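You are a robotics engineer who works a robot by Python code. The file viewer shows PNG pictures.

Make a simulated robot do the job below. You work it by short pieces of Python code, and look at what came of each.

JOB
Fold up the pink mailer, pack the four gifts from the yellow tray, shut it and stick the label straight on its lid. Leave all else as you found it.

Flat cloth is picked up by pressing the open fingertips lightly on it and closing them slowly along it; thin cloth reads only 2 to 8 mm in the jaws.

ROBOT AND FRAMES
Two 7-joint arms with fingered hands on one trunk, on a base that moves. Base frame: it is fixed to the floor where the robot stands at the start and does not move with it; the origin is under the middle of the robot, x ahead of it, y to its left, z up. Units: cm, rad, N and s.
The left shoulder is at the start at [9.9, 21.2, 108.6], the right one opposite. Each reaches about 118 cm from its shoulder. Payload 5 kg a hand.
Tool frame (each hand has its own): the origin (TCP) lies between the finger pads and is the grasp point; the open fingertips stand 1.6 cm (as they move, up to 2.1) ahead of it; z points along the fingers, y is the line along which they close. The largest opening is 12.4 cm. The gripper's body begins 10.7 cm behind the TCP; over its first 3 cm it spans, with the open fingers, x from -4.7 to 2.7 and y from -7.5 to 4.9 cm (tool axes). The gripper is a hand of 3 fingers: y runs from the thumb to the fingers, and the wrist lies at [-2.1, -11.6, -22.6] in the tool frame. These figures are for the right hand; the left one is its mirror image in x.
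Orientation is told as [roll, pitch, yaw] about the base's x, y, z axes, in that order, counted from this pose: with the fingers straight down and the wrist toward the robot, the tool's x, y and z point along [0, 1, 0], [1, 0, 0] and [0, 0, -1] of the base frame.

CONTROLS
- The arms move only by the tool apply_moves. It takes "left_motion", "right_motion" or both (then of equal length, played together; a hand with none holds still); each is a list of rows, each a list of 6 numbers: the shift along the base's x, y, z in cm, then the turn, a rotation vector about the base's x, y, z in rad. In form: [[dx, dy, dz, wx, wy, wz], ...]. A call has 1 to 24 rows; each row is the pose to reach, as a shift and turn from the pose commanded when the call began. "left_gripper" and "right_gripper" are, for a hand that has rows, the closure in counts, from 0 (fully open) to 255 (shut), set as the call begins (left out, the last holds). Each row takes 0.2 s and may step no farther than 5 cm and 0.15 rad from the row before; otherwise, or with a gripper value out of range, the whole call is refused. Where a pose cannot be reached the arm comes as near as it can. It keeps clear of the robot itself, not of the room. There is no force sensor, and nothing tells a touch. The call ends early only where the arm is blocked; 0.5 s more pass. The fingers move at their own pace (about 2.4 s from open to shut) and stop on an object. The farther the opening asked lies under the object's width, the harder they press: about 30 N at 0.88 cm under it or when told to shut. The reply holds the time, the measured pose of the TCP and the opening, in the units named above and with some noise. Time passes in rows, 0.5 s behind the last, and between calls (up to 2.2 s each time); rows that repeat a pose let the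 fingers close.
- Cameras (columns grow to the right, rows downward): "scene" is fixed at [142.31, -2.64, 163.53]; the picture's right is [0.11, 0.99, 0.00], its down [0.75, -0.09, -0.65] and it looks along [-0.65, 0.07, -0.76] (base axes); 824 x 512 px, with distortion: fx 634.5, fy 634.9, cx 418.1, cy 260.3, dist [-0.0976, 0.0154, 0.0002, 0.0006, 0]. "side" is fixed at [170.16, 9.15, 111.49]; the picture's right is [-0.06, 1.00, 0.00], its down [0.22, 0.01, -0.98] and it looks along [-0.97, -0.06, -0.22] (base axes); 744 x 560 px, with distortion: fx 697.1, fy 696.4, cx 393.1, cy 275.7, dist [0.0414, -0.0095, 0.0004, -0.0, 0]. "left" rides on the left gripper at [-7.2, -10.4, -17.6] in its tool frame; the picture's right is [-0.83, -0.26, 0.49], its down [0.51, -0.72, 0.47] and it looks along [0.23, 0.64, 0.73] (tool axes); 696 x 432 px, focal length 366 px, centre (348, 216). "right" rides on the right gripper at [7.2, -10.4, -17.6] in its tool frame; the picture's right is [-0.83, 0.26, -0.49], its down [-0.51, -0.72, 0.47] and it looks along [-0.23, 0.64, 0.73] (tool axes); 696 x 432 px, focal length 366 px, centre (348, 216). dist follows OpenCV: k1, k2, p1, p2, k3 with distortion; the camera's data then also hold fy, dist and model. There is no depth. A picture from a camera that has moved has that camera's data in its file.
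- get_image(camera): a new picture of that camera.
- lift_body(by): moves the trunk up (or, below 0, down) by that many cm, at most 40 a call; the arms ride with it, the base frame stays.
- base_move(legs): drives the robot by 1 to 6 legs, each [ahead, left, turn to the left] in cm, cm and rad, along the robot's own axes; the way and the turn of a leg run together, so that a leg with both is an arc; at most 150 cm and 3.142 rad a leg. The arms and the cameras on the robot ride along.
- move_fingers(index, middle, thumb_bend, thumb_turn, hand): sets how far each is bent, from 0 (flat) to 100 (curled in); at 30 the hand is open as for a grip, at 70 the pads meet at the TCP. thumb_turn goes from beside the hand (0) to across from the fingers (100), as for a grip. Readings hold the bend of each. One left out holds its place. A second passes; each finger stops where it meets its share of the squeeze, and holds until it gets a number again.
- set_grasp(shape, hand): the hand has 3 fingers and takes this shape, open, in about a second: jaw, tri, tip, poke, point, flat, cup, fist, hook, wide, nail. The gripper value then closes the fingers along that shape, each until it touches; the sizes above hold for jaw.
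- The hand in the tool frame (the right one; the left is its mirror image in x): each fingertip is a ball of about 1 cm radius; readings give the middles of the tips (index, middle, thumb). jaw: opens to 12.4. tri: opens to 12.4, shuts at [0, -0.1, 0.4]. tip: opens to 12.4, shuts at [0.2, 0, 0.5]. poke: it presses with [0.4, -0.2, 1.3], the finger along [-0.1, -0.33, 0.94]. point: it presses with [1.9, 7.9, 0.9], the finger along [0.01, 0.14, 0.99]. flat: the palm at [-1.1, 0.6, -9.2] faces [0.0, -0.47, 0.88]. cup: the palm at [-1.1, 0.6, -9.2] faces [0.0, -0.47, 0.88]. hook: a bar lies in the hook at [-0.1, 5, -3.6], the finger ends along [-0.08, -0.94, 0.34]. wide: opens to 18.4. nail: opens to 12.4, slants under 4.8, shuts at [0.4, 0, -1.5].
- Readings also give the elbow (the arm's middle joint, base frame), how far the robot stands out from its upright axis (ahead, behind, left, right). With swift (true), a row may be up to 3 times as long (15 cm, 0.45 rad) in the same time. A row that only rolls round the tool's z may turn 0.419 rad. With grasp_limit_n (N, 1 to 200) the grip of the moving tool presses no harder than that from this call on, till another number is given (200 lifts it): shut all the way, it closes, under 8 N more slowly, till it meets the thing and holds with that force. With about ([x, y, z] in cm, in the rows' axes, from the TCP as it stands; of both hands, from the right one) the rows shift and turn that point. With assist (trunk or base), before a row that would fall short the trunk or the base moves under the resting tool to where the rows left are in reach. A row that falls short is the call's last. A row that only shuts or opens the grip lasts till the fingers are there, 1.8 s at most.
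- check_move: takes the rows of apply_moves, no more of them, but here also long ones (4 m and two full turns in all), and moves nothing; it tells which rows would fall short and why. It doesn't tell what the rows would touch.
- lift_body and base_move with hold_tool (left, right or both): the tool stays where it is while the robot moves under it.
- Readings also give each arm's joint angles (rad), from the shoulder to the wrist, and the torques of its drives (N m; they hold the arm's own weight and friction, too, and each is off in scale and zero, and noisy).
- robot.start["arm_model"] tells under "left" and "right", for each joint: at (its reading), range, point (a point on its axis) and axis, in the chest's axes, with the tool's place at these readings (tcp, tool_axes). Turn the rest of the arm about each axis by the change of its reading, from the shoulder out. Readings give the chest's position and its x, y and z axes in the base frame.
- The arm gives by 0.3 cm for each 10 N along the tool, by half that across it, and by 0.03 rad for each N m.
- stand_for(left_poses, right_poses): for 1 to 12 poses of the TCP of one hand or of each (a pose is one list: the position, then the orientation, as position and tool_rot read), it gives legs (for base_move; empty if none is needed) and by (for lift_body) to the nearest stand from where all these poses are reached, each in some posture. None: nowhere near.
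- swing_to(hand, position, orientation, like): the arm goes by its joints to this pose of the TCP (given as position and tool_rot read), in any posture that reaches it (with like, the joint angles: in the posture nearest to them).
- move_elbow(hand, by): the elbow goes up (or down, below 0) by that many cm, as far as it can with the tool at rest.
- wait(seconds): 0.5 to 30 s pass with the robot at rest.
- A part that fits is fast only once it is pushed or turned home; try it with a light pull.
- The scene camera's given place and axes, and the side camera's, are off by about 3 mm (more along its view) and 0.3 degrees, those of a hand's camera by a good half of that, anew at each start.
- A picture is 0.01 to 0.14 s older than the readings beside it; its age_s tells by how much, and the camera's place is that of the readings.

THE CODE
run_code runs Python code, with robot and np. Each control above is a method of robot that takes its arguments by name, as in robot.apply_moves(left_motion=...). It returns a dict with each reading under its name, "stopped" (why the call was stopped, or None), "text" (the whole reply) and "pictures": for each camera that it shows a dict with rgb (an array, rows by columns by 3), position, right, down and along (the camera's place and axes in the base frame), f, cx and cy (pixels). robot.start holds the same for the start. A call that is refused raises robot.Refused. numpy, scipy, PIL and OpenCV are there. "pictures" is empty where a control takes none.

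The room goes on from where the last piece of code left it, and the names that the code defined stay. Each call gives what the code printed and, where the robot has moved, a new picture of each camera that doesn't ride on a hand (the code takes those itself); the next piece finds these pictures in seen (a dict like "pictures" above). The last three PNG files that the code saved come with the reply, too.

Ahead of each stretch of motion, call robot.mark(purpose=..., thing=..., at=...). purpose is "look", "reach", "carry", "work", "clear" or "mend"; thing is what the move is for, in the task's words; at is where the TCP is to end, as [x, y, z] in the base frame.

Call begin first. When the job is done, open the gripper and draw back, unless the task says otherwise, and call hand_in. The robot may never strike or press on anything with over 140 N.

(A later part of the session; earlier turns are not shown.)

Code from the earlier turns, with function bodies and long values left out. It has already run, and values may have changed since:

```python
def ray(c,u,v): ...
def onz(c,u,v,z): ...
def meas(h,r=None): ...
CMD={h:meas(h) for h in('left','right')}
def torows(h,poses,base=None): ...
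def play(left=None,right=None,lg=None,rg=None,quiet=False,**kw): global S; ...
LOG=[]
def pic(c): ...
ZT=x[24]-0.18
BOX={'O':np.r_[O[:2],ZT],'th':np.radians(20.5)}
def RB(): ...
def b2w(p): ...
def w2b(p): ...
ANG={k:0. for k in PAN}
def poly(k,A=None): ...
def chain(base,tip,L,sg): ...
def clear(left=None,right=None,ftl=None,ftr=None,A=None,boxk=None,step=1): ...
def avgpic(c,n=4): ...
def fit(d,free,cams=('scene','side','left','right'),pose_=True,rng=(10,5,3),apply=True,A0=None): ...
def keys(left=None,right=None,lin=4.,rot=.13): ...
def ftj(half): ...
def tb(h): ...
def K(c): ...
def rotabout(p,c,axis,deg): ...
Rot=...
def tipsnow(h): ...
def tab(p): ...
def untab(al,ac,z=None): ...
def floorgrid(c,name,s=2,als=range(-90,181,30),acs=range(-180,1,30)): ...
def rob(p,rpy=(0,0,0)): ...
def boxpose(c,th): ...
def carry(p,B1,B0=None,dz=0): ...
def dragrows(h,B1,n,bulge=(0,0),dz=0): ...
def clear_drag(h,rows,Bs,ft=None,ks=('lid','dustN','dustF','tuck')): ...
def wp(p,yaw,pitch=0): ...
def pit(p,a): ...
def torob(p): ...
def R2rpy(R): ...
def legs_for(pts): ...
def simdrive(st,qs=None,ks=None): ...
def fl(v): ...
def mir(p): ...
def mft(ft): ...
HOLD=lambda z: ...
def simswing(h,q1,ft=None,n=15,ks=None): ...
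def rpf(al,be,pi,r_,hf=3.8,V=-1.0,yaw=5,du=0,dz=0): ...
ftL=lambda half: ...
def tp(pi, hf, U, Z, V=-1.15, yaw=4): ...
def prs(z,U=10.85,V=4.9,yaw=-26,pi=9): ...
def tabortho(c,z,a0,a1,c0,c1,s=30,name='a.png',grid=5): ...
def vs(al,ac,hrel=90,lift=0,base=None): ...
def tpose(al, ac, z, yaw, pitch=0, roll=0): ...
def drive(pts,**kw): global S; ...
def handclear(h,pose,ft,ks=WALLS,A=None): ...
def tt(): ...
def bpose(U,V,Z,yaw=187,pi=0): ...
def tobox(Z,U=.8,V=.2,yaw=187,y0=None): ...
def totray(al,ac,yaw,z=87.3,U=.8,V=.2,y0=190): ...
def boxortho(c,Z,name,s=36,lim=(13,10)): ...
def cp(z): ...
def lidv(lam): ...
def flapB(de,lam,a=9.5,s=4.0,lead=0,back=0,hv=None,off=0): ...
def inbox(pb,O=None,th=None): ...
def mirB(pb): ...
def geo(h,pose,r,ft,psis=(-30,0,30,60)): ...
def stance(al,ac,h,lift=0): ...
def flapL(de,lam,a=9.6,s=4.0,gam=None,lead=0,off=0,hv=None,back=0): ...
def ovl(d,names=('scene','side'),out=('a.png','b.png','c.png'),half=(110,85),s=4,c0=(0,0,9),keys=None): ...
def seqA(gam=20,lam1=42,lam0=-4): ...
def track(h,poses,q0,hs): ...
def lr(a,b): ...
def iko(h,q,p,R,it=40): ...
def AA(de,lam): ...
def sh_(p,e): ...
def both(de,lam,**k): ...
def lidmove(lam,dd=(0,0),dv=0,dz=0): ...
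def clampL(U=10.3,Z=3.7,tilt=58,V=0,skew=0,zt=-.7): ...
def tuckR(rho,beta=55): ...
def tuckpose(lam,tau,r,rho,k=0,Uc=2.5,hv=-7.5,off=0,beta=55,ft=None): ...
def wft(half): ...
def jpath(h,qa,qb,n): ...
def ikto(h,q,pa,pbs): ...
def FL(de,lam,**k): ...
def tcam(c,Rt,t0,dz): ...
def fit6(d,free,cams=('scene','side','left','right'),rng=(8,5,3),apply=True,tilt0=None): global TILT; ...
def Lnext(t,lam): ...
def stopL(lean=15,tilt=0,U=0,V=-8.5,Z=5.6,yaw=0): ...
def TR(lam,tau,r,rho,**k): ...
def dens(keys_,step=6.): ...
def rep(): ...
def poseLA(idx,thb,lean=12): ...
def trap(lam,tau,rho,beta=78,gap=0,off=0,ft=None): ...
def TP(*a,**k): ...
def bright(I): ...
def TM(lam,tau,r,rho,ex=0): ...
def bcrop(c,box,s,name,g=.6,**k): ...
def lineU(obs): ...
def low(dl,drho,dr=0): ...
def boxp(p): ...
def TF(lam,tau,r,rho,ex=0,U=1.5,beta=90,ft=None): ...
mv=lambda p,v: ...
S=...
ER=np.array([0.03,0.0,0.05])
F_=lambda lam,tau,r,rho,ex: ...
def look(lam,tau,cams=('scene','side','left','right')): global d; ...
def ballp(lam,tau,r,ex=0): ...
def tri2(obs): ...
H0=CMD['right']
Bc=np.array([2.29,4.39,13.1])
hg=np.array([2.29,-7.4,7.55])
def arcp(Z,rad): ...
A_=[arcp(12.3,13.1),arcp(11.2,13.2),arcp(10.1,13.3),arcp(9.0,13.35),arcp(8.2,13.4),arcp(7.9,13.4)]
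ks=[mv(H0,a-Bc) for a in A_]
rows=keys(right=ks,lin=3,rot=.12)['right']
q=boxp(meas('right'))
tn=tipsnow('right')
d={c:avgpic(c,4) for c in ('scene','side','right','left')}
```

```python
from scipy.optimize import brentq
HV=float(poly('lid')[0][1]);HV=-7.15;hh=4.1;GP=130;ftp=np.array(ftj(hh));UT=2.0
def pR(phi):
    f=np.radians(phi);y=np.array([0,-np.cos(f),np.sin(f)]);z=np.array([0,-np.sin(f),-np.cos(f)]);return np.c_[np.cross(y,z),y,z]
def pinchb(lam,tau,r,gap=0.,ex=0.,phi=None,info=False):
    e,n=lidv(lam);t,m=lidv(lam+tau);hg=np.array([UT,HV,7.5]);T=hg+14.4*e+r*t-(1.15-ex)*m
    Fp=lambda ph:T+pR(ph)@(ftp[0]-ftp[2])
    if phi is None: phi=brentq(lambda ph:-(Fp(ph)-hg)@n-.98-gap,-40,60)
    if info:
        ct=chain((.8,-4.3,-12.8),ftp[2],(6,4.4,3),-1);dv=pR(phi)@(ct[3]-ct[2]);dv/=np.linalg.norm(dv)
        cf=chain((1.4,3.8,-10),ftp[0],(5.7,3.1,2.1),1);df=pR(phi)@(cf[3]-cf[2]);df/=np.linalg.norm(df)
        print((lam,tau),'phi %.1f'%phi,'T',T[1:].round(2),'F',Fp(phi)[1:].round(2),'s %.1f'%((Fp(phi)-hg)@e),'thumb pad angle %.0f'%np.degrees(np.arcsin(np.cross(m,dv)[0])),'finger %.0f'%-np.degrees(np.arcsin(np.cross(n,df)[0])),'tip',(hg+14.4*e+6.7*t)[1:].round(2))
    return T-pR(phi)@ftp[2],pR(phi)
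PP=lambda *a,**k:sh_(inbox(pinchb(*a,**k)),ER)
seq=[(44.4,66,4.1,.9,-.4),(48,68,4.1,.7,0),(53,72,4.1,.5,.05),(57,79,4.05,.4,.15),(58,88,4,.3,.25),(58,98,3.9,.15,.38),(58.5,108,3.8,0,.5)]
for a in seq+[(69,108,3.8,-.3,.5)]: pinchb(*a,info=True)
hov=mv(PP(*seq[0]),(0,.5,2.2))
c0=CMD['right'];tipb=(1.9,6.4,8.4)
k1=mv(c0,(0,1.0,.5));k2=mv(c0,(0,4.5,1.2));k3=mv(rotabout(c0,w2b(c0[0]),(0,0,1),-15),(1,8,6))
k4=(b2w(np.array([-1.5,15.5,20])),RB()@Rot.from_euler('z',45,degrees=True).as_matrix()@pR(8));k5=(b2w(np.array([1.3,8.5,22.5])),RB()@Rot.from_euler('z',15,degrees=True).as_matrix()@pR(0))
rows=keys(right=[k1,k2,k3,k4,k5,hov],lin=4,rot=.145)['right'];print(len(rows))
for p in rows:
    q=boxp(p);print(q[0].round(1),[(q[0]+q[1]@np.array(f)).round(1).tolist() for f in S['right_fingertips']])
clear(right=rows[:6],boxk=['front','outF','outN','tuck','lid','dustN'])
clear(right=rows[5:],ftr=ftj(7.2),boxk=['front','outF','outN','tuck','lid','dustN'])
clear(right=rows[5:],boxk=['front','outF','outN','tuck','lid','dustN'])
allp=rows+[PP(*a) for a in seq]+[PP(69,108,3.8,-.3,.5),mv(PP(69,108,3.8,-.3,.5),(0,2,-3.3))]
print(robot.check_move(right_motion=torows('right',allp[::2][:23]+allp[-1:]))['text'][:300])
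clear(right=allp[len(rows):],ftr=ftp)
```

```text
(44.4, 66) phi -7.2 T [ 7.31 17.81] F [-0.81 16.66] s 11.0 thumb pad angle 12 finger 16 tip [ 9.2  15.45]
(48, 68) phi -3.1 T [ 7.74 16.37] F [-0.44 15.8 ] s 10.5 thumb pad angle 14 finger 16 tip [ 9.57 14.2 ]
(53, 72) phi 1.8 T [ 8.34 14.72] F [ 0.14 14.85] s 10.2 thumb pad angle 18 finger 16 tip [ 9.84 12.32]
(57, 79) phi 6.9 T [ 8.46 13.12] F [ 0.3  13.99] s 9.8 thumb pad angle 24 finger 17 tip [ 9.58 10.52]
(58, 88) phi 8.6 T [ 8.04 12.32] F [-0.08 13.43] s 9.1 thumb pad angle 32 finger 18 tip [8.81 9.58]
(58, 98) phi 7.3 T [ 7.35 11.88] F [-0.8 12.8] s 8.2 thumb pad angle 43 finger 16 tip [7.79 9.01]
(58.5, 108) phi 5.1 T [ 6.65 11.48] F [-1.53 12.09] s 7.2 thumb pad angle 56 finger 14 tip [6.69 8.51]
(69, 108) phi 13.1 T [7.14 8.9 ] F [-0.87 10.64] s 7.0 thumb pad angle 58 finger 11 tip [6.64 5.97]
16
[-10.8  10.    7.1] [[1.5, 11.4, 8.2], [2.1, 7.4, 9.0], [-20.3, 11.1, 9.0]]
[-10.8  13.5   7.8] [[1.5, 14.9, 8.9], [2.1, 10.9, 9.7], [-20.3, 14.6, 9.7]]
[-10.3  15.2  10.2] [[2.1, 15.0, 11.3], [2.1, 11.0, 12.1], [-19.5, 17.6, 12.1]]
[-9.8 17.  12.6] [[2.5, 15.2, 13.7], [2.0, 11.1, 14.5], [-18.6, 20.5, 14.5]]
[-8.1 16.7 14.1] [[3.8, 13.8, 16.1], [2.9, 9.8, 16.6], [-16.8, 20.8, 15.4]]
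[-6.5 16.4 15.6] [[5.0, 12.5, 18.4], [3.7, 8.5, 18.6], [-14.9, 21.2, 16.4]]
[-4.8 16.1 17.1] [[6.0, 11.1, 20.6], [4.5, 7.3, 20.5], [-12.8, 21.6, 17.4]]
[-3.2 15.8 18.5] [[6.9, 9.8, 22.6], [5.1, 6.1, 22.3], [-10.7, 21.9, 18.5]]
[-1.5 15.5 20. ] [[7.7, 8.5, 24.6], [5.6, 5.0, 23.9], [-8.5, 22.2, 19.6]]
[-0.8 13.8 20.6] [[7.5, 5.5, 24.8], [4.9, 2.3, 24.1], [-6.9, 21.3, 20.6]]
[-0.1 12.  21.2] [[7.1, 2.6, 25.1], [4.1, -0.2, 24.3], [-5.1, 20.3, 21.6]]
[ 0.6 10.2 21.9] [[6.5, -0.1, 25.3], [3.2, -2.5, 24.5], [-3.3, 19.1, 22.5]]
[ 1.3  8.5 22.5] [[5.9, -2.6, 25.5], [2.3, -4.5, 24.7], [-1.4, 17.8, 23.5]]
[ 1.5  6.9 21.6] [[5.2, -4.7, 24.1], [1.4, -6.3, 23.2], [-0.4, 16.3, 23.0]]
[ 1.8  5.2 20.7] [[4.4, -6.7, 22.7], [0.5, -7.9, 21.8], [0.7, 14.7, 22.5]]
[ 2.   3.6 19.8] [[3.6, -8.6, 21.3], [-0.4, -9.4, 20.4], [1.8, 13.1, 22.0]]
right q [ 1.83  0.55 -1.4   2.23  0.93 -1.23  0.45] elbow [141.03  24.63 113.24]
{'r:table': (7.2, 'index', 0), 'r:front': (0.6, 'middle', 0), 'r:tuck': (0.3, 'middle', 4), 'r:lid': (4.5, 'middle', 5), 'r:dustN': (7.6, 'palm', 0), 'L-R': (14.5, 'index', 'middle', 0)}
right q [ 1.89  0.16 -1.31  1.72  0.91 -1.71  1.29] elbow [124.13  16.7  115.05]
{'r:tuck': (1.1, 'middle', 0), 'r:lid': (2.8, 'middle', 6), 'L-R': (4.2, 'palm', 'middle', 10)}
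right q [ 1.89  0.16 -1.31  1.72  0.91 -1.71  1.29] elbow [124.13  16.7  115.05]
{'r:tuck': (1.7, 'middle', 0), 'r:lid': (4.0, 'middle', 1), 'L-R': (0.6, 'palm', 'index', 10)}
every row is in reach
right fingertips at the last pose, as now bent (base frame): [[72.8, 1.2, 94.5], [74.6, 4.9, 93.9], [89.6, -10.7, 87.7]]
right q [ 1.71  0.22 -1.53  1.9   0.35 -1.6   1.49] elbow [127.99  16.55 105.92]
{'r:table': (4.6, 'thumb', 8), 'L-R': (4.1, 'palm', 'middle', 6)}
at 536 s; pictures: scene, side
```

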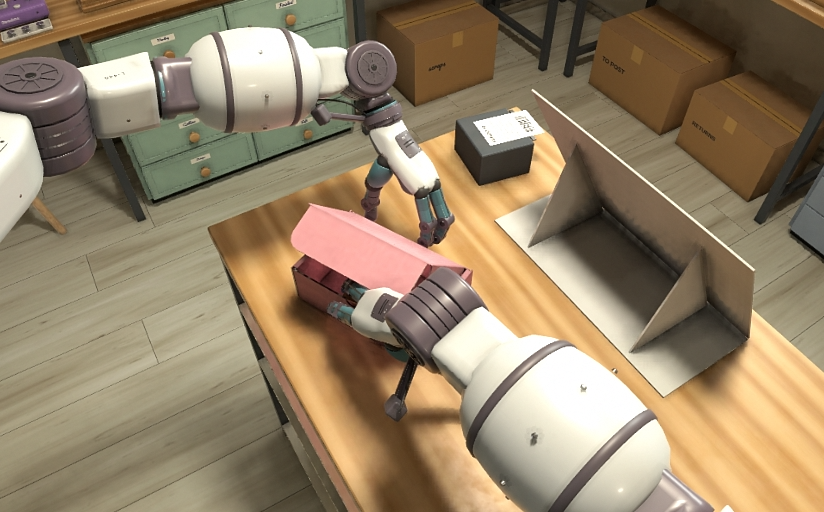

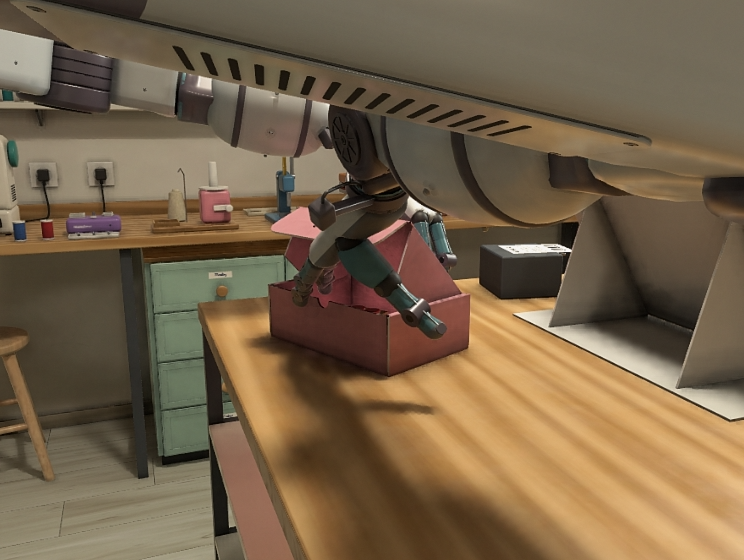

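```python
k3=mv(k3,(0,1.5,0));k4=mv(k4,(0,1.5,.5))
rows=keys(right=[k1,k2,k3,k4,k5,hov],lin=4.2,rot=.145)['right'];print(len(rows))
li=tipsnow('left')[0];L0=CMD['left'];n=len(rows)-2
lrows=[rotabout(L0,li,(0,0,1),2.7*min(1,(i+1)/8)) for i in range(n)]
clear(right=rows[2:],left=lrows,ftr=ftj(6.5),boxk=['tuck','lid','front'])
robot.mark(purpose='mend',thing='lid and tuck flap of the pink mailer',at=hov[0].tolist())
play(right=rows[:2],quiet=True)
play(right=rows[2:],left=lrows,rg=GP)
print(S['right_fingertips'],S['right_shape'])
d={c:avgpic(c,4) for c in ('scene','side','right','left')};d['S']=S;LOG.append(d)
fit(d,['lid','tuck','back','front'],('scene','side','right','left'),rng=(7,4,2.5));rep()
print(tipsnow('left'),tipsnow('right'))
ovl(d,('scene','side','right'),keys=['lid','tuck','front','outN','outF','dustN'],c0=(0,3,9))
```

```text
16
left q [ 1.97  0.74 -1.68  1.17  2.21 -1.23 -1.05] elbow [ 74.45 -41.61 118.64]
right q [ 1.88  0.15 -1.3   1.72  0.91 -1.71  1.29] elbow [124.1   16.65 114.85]
{'l:table': (4.2, 'middle', 0), 'l:lid': (0.6, 'index', 13), 'r:table': (7.9, 'index', 0), 'r:tuck': (2.8, 'index', 11), 'r:lid': (2.8, 'index', 11), 'r:front': (5.1, 'middle', 0), 'L-R': (4.5, 'palm', 'middle', 13)}
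left [70.43  2.69 88.38] [-0.22  0.05  0.91] err [ 0.61 -0.37  0.02] 0.011 w 8.63 [42.0, 42.0, 42.0, 99.0] elb [74.55, -41.72, 118.53]
right [ 80.96  -3.68 101.74] [0.   0.12 2.43] err [ 0.14  0.06 -0.18] 0.004 w 6.03 [51.0, 50.0, 51.0, 100.0] elb [124.15, 16.42, 114.15]
[[0.83, 3.97, 0.53], [-1.47, 4.07, 0.52], [-0.01, -4.06, 0.36]] jaw
fit n 1118 med 0.59 shift [0.13 0.46] dth -0.56 {'lid': (np.float64(44.0), np.float64(0.2)), 'tuck': (np.float64(67.2), np.float64(0.4)), 'back': (np.float64(90.2), np.float64(0.1)), 'front': (np.float64(90.4), np.float64(0.4))}
lam 44.2 tau 67.2 index [ 2.6  -0.62 18.62] r -3.36 h -0.50 crease [ 2.69 17.86] tip [ 8.93 15.43] front top [7.35 7.4 ] left [-8.29 -8.47] [0.83, 3.97, 0.53]
[[ -1.47  -8.41   5.8 ]
 [ -1.41 -10.75   5.3 ]
 [  9.08  -8.61   6.2 ]] [[ 2.65 -0.67 18.7 ]
 [ 0.31 -0.73 18.7 ]
 [ 1.76  7.32 19.9 ]]
at 541 s; pictures: scene, side, a.png, b.png, c.png
```

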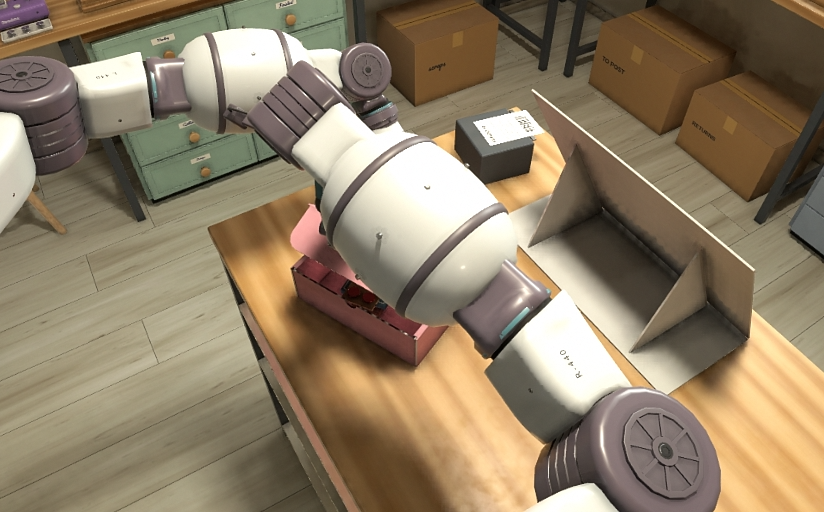

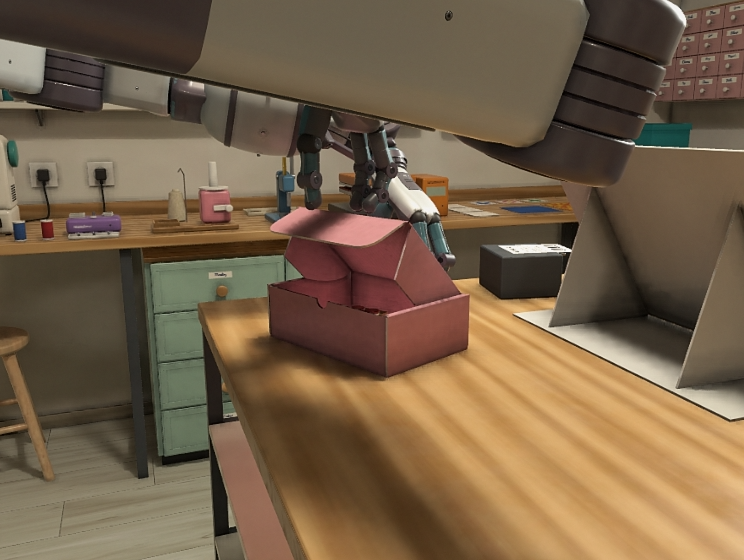

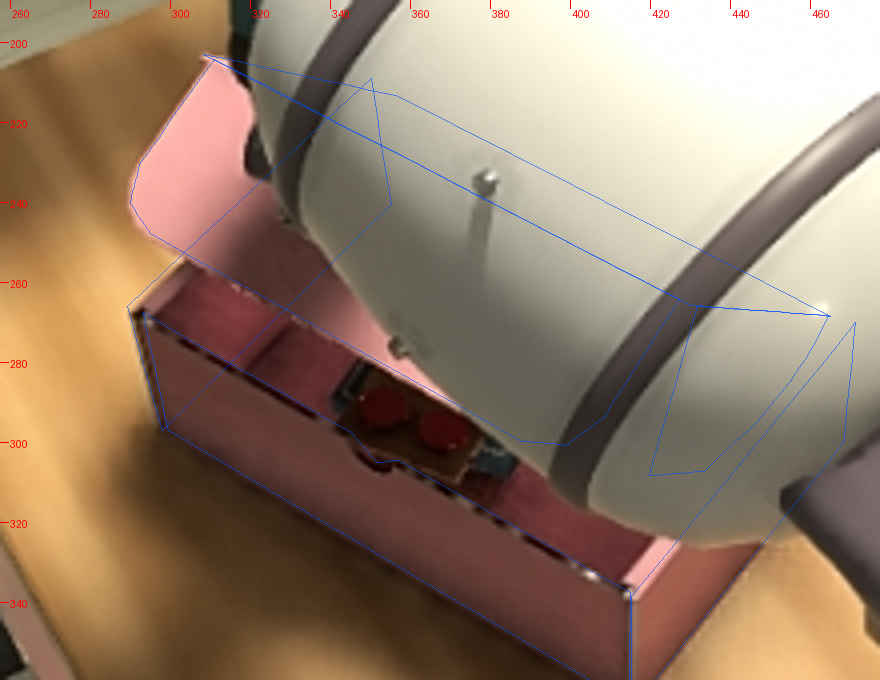

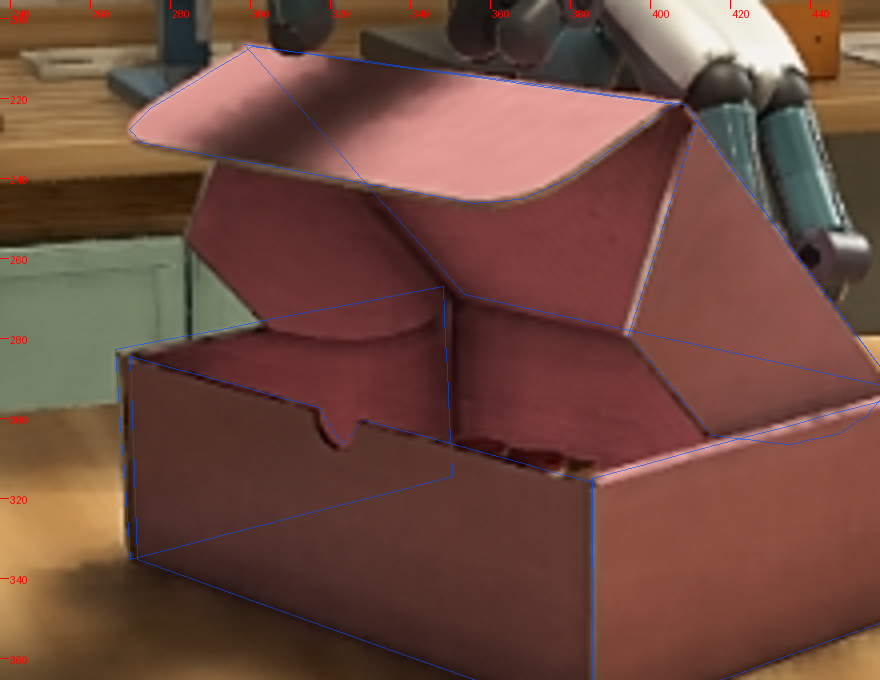

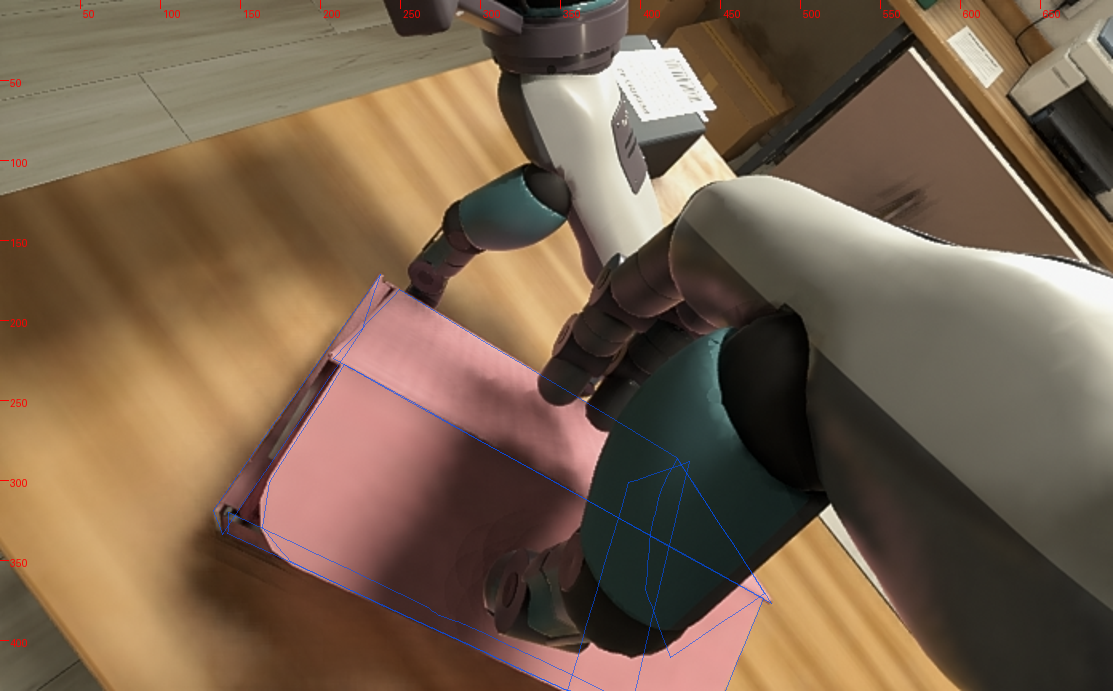

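```python
HV=-7.35;ER=np.array([.1,.05,0.])
seq=[(44.2,67.2,4.1,.8,-.4),(48,69,4.1,.6,0),(53,72,4.1,.45,.05),(56.5,77,4.05,.35,.12),(57.5,84,4,.3,.22),(57.5,92,3.95,.2,.34),(57.5,100,3.9,.1,.46),(58,108,3.8,0,.6)]
rows=keys(right=[PP(*a) for a in seq],lin=1.6,rot=.08)['right'];print(len(rows))
robot.mark(purpose='work',thing='lid and tuck flap of the pink mailer',at=rows[-1][0].tolist())
play(right=rows);print(S['right_fingertips'],tb('right'))
```

```text
10
right [80.02 -3.03 94.36] [ 0.   -0.07  2.42] err [ 0.12  0.23 -0.01] 0.007 w 6.35 [51.0, 50.0, 48.0, 100.0] elb [126.1, 16.82, 110.6]
[[0.83, 3.97, 0.53], [-1.47, 4.07, 0.52], [-0.04, -4.43, 0.35]] [[ 2.68 -1.89 12.01]
 [ 0.38 -1.99 12.02]
 [ 1.81  6.5  11.6 ]]
at 543 s; pictures: scene, side
```

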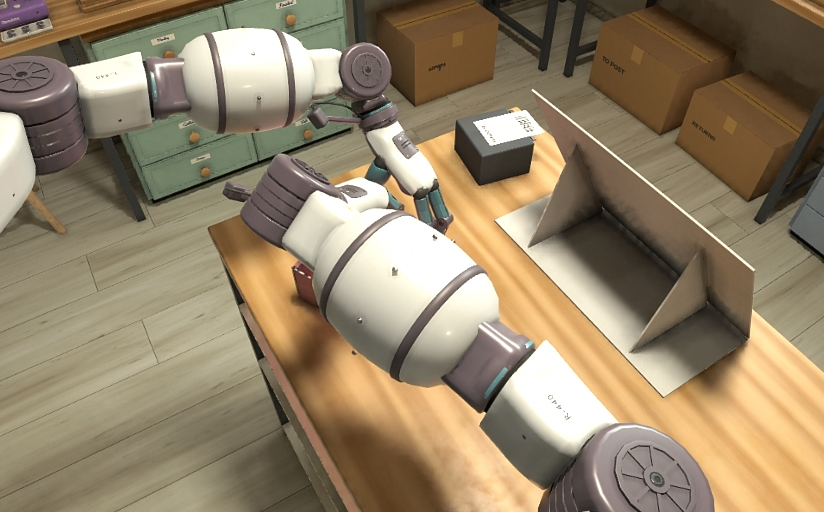

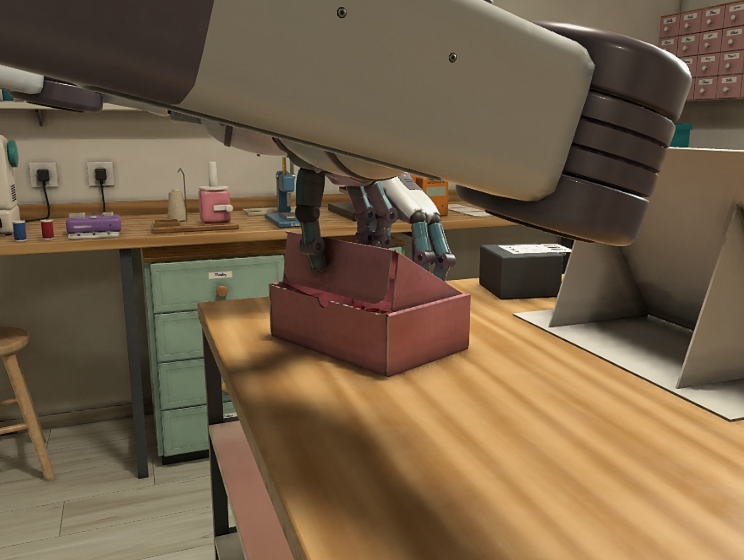

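```python
d={c:pic(c) for c in ('scene','side','right','left')};d['S']=S;LOG.append(d)
q=boxp(meas('right'));tn=tipsnow('right');print(tn,((tn-q[0])@q[1]).round(2))
ANG.update(lid=58,tuck=106)
dd=fit6(d,['lid','tuck'],rng=(8,5,2.5),tilt0=(0,0,0));rep();print(tipsnow('right'),tipsnow('left'))
ovl(dd,('scene','side','right'),keys=['lid','tuck','front','outN'],c0=(0,3,9))
```

```text
[[ 2.86 -1.82 12.  ]
 [ 0.45 -1.81 12.  ]
 [ 2.    6.6  11.4 ]] [[ 1.01  3.9   0.54]
 [-1.4   3.89  0.53]
 [ 0.15 -4.54  0.54]]
fit6 n 861 med 0.75 shift [-0.05 -0.14] dth 0.18 rotU 0.1 rotV 0.6 dz -0.00 {'lid': 59.9, 'tuck': 109.6}
lam 60.0 tau 109.6 index [ 2.72 -1.76 12.01] r 1.42 h -7.28 crease [ 5.14 14.72] tip [6.35 8.13] front top [7.35 7.4 ] left [-8.24 -8.38] [0.83, 3.97, 0.53]
[[ 2.9  -1.69 12.  ]
 [ 0.49 -1.67 12.  ]
 [ 2.07  6.73 11.4 ]] [[ -1.59  -8.26   5.8 ]
 [ -1.4  -10.61   5.3 ]
 [  9.1   -8.5    6.2 ]]
at 543 s; pictures: scene, side, a.png, b.png, c.png
```

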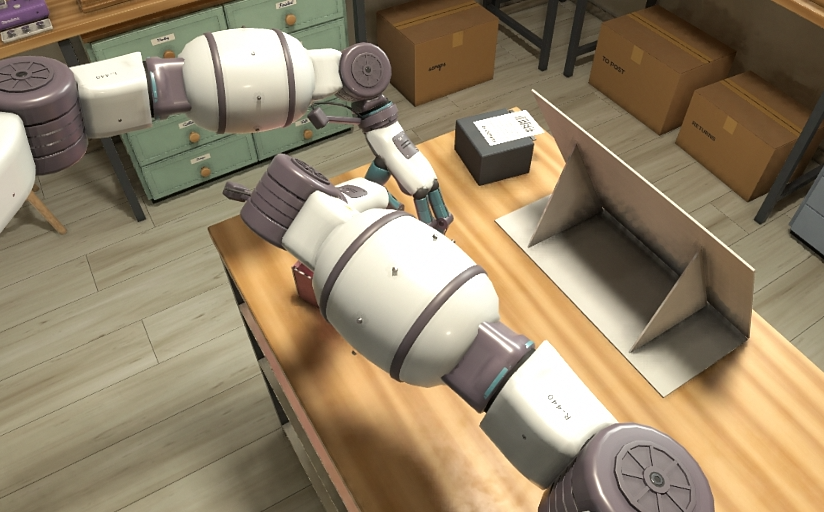

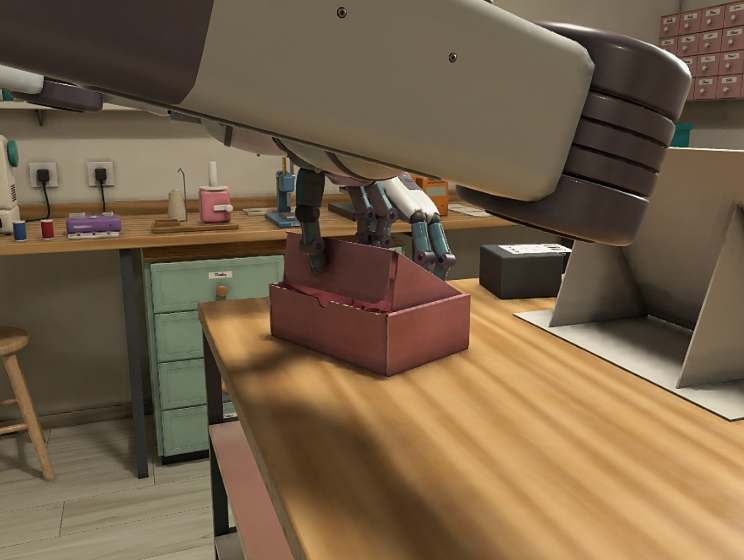

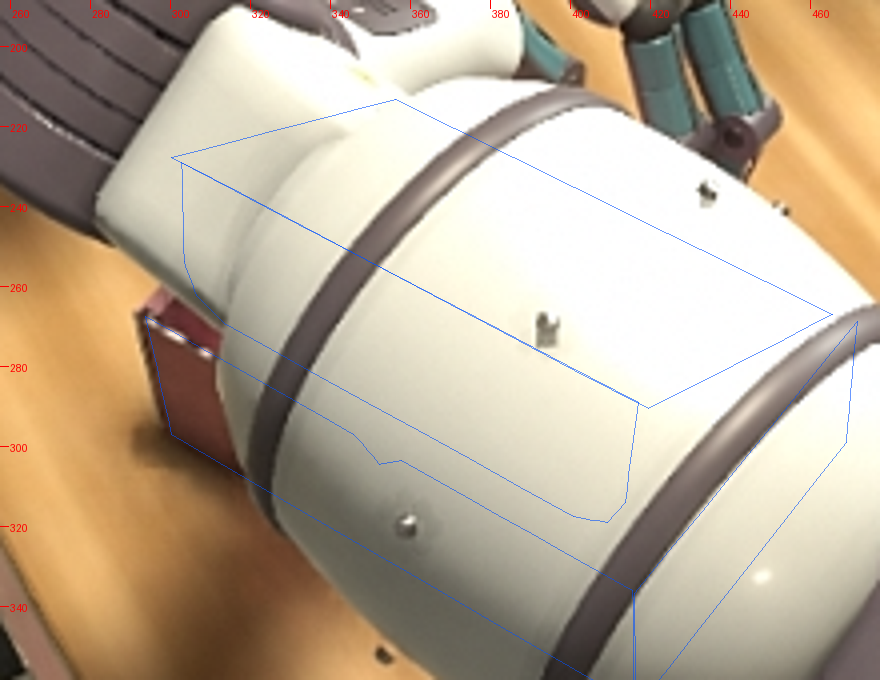

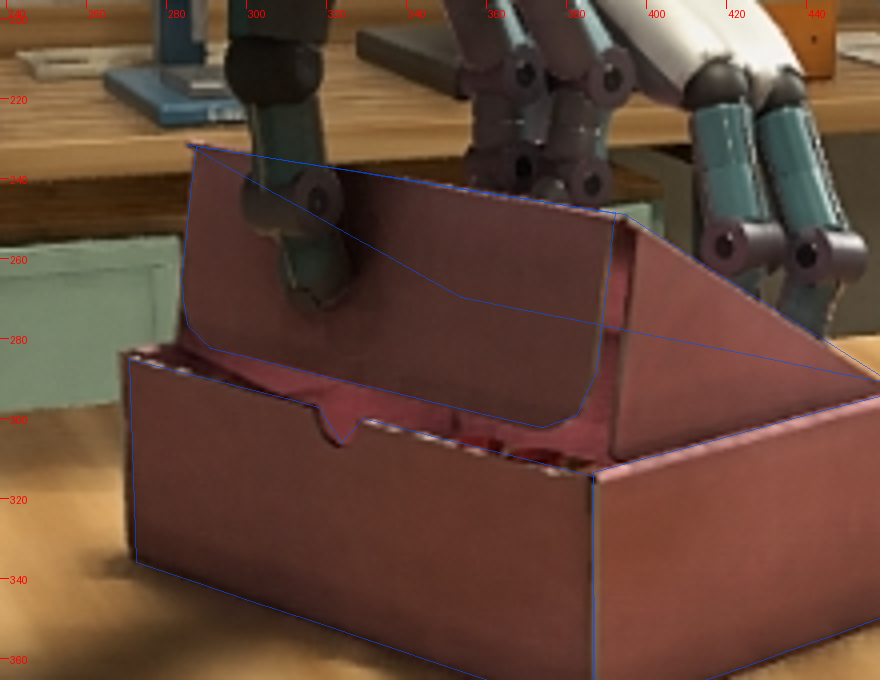

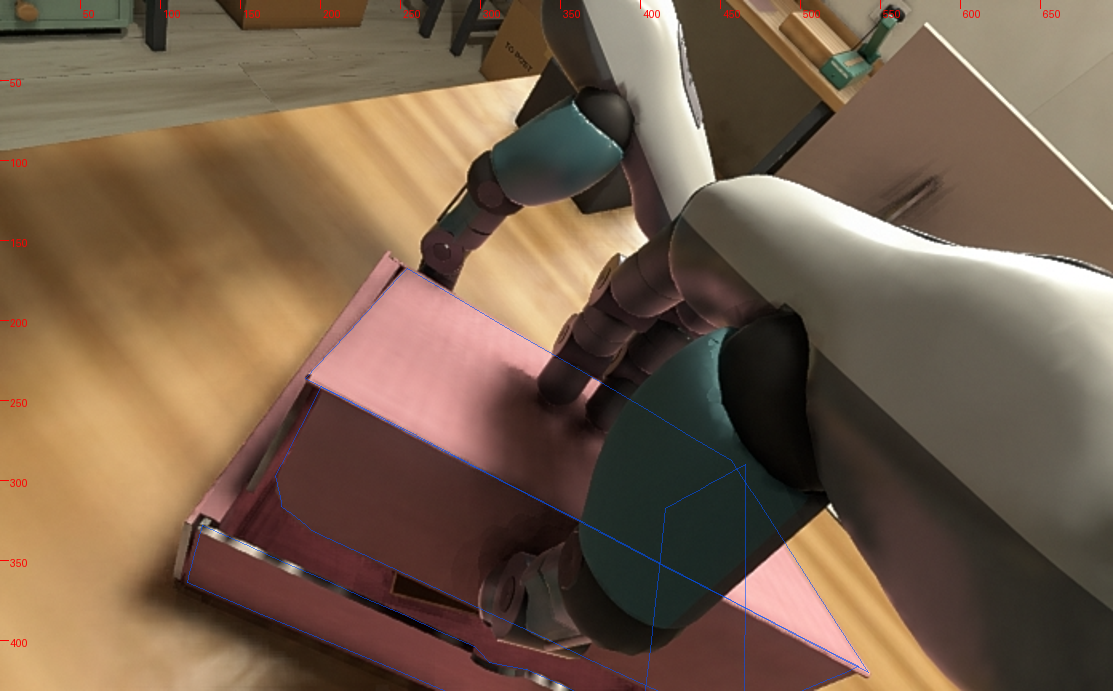

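```python
H0=CMD['right'];Tb=(2.07,6.73,11.4);hgb=(0,-7.35,7.5)
ks=[rotabout(rotabout(H0,Tb,(1,0,0),min(1.5,.8*(i+1))),hgb,(-1,0,0),a) for i,a in enumerate((2,5,8,10.5))]
for p in ks:
    q=boxp(p);print([(q[0]+q[1]@np.array(f)).round(2).tolist() for f in S['right_fingertips']])
robot.mark(purpose='work',thing='lid and tuck flap of the pink mailer',at=ks[-1][0].tolist())
play(right=ks);print(S['right_fingertips'],tb('right'))
d={c:pic(c) for c in ('scene','side','right','left')};d['S']=S;LOG.append(d)
ANG.update(lid=70,tuck=109)
dd=fit6(d,['lid','tuck'],rng=(6,4,2.5),tilt0=(0,0,0));rep();print(tipsnow('right'),tipsnow('left'))
ovl(dd,('side','right'),keys=['lid','tuck','front','outN'],c0=(0,3,9))
```

```text
[[2.97, -1.56, 11.73], [0.67, -1.66, 11.75], [2.13, 6.82, 11.09]]
[[2.97, -1.37, 11.32], [0.67, -1.46, 11.34], [2.13, 6.98, 10.35]]
[[2.97, -1.17, 11.0], [0.67, -1.26, 11.02], [2.13, 7.11, 9.59]]
[[2.97, -1.03, 10.72], [0.67, -1.12, 10.76], [2.13, 7.19, 8.96]]
right [80.62 -3.72 92.6 ] [ 0.01 -0.24  2.42] err [ 0.22 -0.03  0.18] 0.007 w 6.04 [51.0, 50.0, 51.0, 100.0] elb [126.93, 16.9, 109.24]
[[0.83, 3.97, 0.53], [-1.57, 4.09, 0.51], [-0.01, -4.12, 0.39]] [[ 2.86 -0.84 10.92]
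 [ 0.46 -0.95 10.96]
 [ 2.03  7.06  9.15]]
fit6 n 906 med 0.75 shift [-0.02 -0.02] dth 0.07 rotU 0.1 rotV 0.3 dz -0.00 {'lid': 69.9, 'tuck': 108.9}
lam 70.1 tau 108.9 index [ 2.88 -0.82 10.92] r 1.38 h -7.05 crease [ 6.21 12.42] tip [6.33 5.72] front top [7.35 7.4 ] left [-8.38 -8.55] [0.83, 3.97, 0.53]
[[ 2.97 -0.97 10.7 ]
 [ 0.41 -1.07 10.7 ]
 [ 2.1   6.89  8.9 ]] [[ -1.58  -8.23   5.8 ]
 [ -1.39 -10.59   5.3 ]
 [  9.11  -8.49   6.2 ]]
at 544 s; pictures: scene, side, a.png, b.png
```

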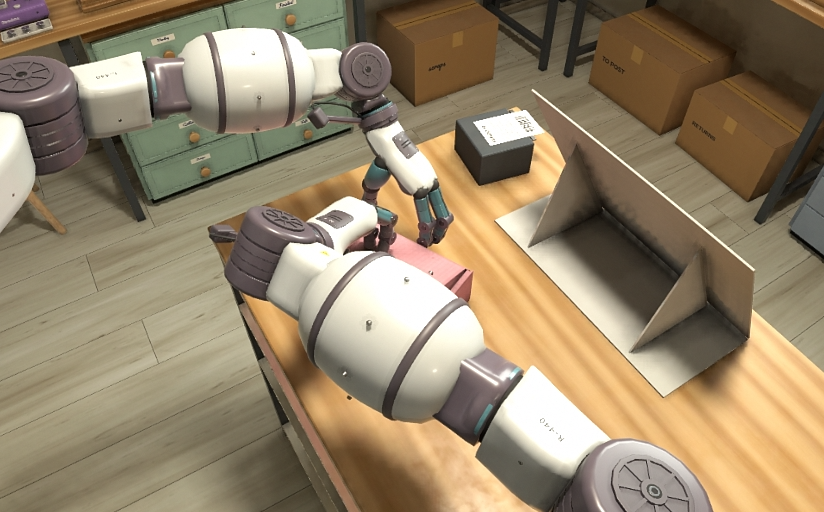

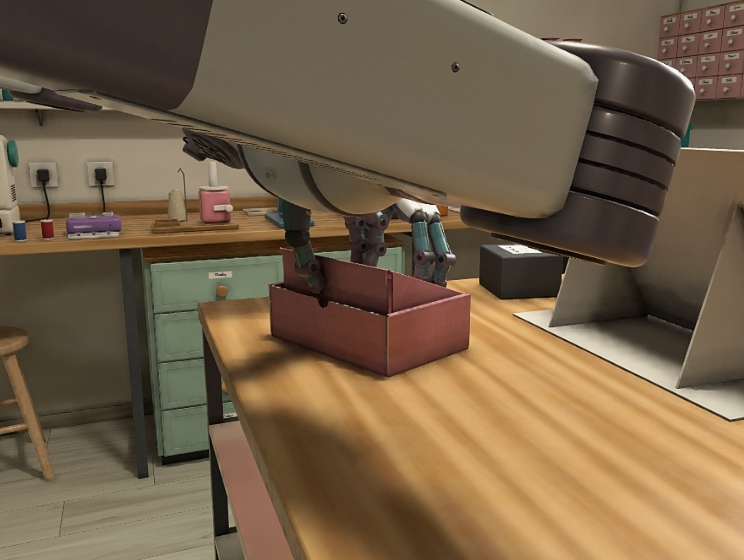

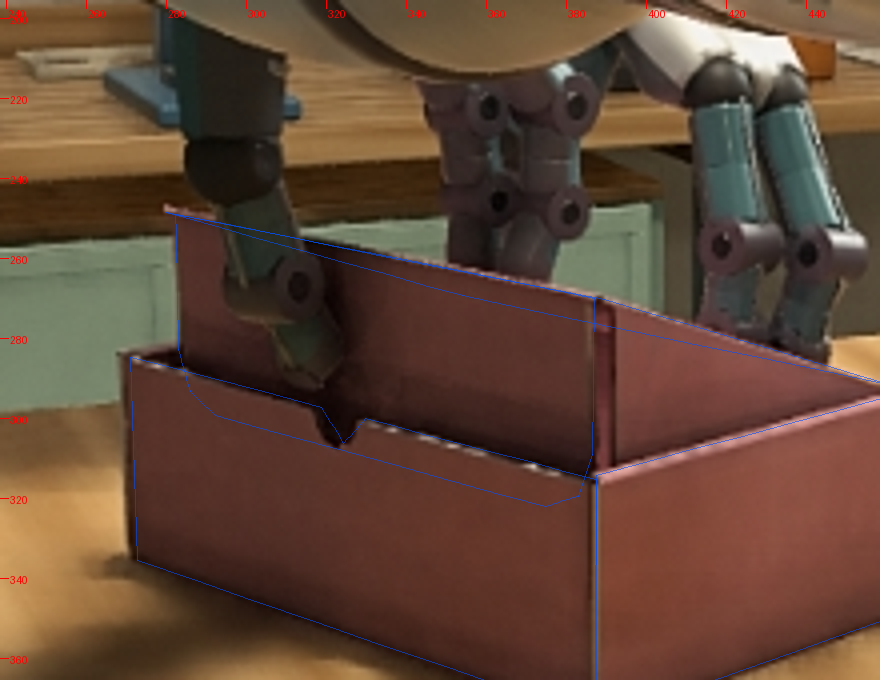

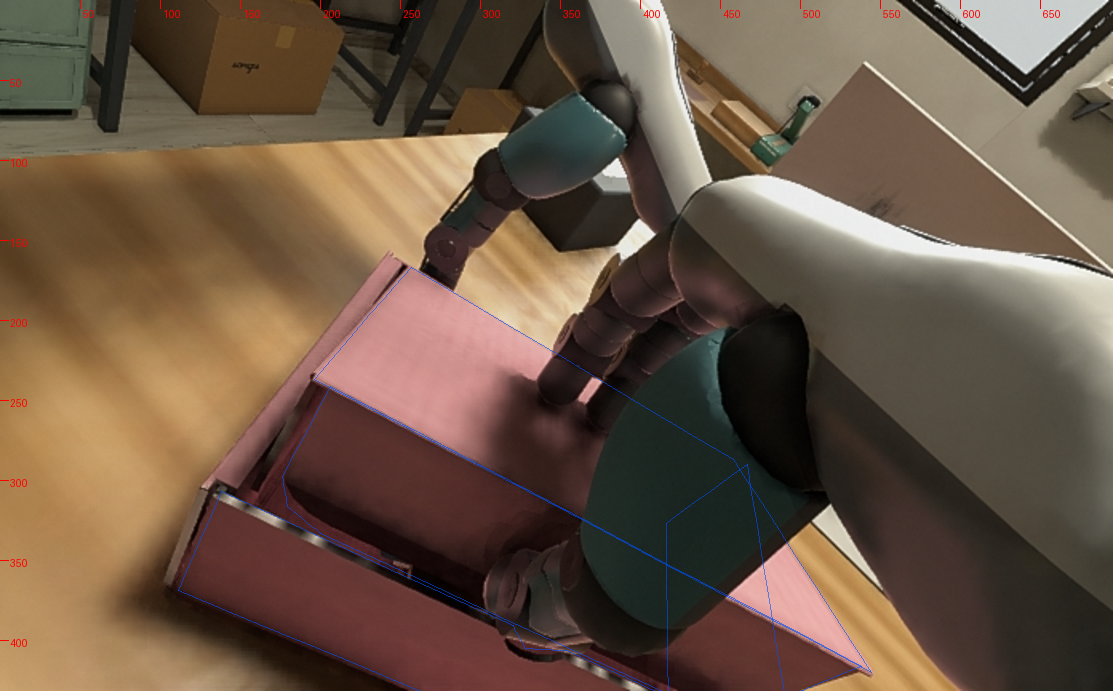

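```python
da=LOG[-3];db=LOG[-2];print(da['S']['time'],db['S']['time'])
bcrop(da['scene'],(325,265,405,325),12,'a.png',g=.6,grid=10);bcrop(db['right'],(200,325,360,425),6,'b.png',g=.45,grid=10)
for u,v in [(371,310),(347,298),(386,310)]:
    print([w2b(onz(da['scene'],u,v,ZT+z)).round(1).tolist() for z in (1,2.5,3.8)])
for u,v in [(247,372),(246,357),(298,380)]:
    print([w2b(onz(db['right'],u,v,ZT+z)).round(1).tolist() for z in (1,2.5,3.8)])
```

```text
540.6 543.1
[[-0.1, 3.6, 1.0], [-0.9, 4.4, 2.5], [-1.5, 5.1, 3.8]]
[[4.5, 3.8, 1.0], [3.6, 4.7, 2.5], [2.9, 5.4, 3.8]]
[[-2.1, 2.2, 1.0], [-2.8, 3.1, 2.5], [-3.4, 3.9, 3.8]]
[[3.3, 4.9, 1.0], [3.6, 5.3, 2.5], [3.9, 5.7, 3.8]]
[[3.8, 3.9, 1.0], [4.1, 4.5, 2.5], [4.4, 4.9, 3.8]]
[[-0.7, 3.8, 1.0], [-0.1, 4.4, 2.5], [0.3, 4.8, 3.8]]
at 544 s; pictures: a.png, b.png
```

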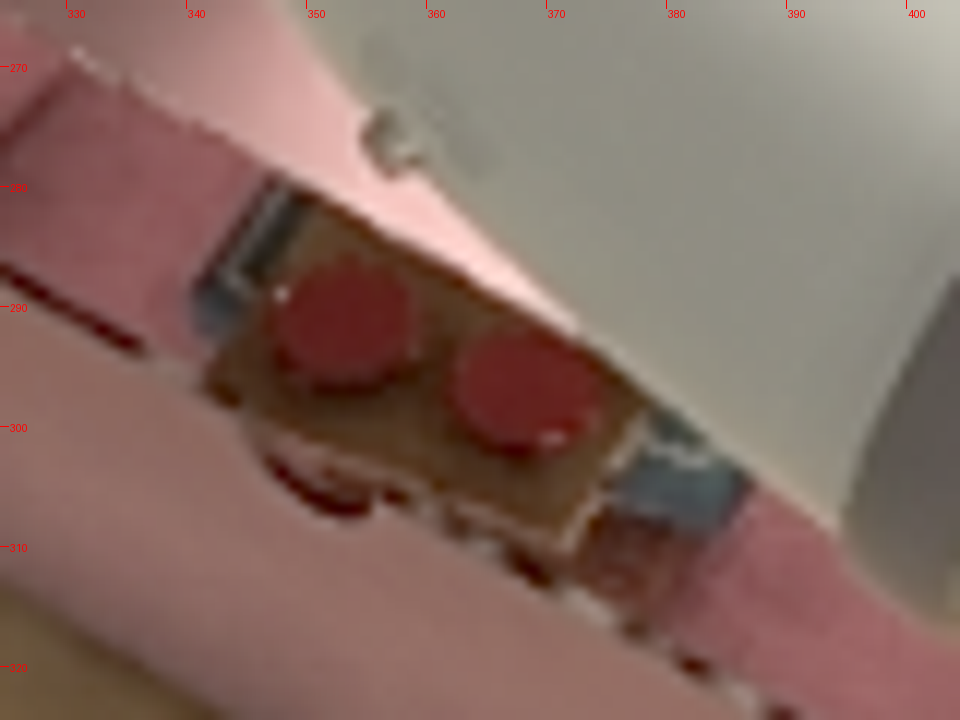

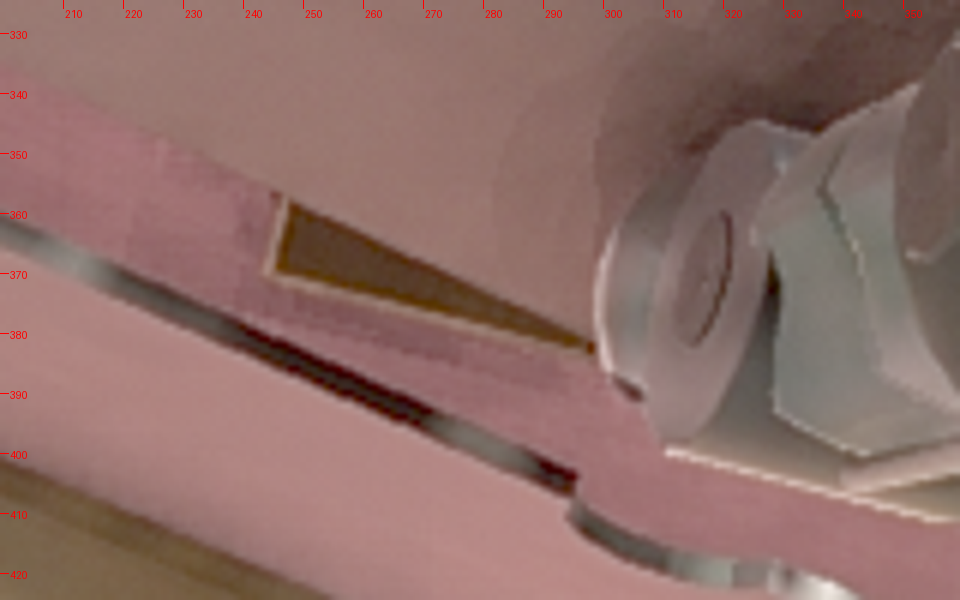

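```python
H0=CMD['right'];yb=boxp(H0)[1][:,1]
def fpos(lam,ex=0): e,n=lidv(lam);return 7.2*e-(.98-ex)*n
ks=[mv(H0,-yb*.8),mv(H0,-yb*1.15+[0,0,-.1])]+[mv(H0,-yb*1.15+fpos(l,x)-fpos(70)) for l,x in((72,.15),(76,.25),(81,.3),(86,.35),(89,.4),(90.3,.45))]
for p in ks:
    q=boxp(p);print([(q[0]+q[1]@np.array(f)).round(2).tolist() for f in ftj(5.25)])
robot.mark(purpose='work',thing='lid of the pink mailer',at=ks[-1][0].tolist())
play(right=ks,rg=80);print(S['right_fingertips'],tb('right'))
d={c:pic(c) for c in ('scene','side','right','left')};d['S']=S;LOG.append(d)
ANG.update(lid=89,tuck=90)
dd=fit6(d,['lid'],rng=(6,4,2.5),tilt0=(0,0,0));rep();print(tipsnow('right'),tipsnow('left'))
bcrop(d['side'],(255,240,475,385),4.5,'a.png',g=.7);bcrop(d['right'],(50,120,550,432),2.2,'b.png',g=.7,grid=50)
```

```text
[[3.01, -1.42, 10.85], [0.56, -1.4, 10.87], [2.21, 8.83, 8.54]]
[[3.01, -1.08, 10.67], [0.56, -1.06, 10.69], [2.21, 9.17, 8.36]]
[[3.01, -0.92, 10.4], [0.56, -0.9, 10.42], [2.21, 9.33, 8.09]]
[[3.01, -0.7, 9.84], [0.56, -0.68, 9.86], [2.21, 9.55, 7.53]]
[[3.01, -0.5, 9.19], [0.56, -0.49, 9.2], [2.21, 9.74, 6.88]]
[[3.01, -0.37, 8.52], [0.56, -0.36, 8.54], [2.21, 9.88, 6.21]]
[[3.01, -0.32, 8.09], [0.56, -0.3, 8.11], [2.21, 9.93, 5.79]]
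[[3.01, -0.31, 7.88], [0.56, -0.29, 7.9], [2.21, 9.94, 5.57]]
right [81.89 -4.8  89.57] [ 0.   -0.25  2.42] err [0.07 0.14 0.3 ] 0.015 w 8.54 [43.0, 42.0, 43.0, 99.0] elb [127.64, 16.54, 107.17]
[[0.94, 5.21, 0.53], [-1.54, 5.24, 0.33], [0.0, -5.28, 0.27]] [[ 2.97 -0.35  8.24]
 [ 0.49 -0.33  8.43]
 [ 2.05  9.88  5.91]]
fit6 n 940 med 0.72 shift [ 0.05 -0.02] dth -0.07 rotU -0.6 rotV 0.1 dz -0.28 {'lid': 88.2}
lam 88.4 tau 90.0 index [ 2.92 -0.32  8.24] r -0.55 h -7.38 crease [7.07 7.9 ] tip [7.25 1.2 ] front top [7.35 7.4 ] left [-8.35 -8.59] [0.94, 5.21, 0.53]
[[ 2.9  -0.3   7.8 ]
 [ 0.42 -0.34  7.9 ]
 [ 2.05  9.96  5.5 ]] [[ -1.62  -8.21   5.8 ]
 [ -1.42 -10.56   5.3 ]
 [  9.21  -8.46   6.2 ]]
at 547 s; pictures: scene, side, a.png, b.png
```

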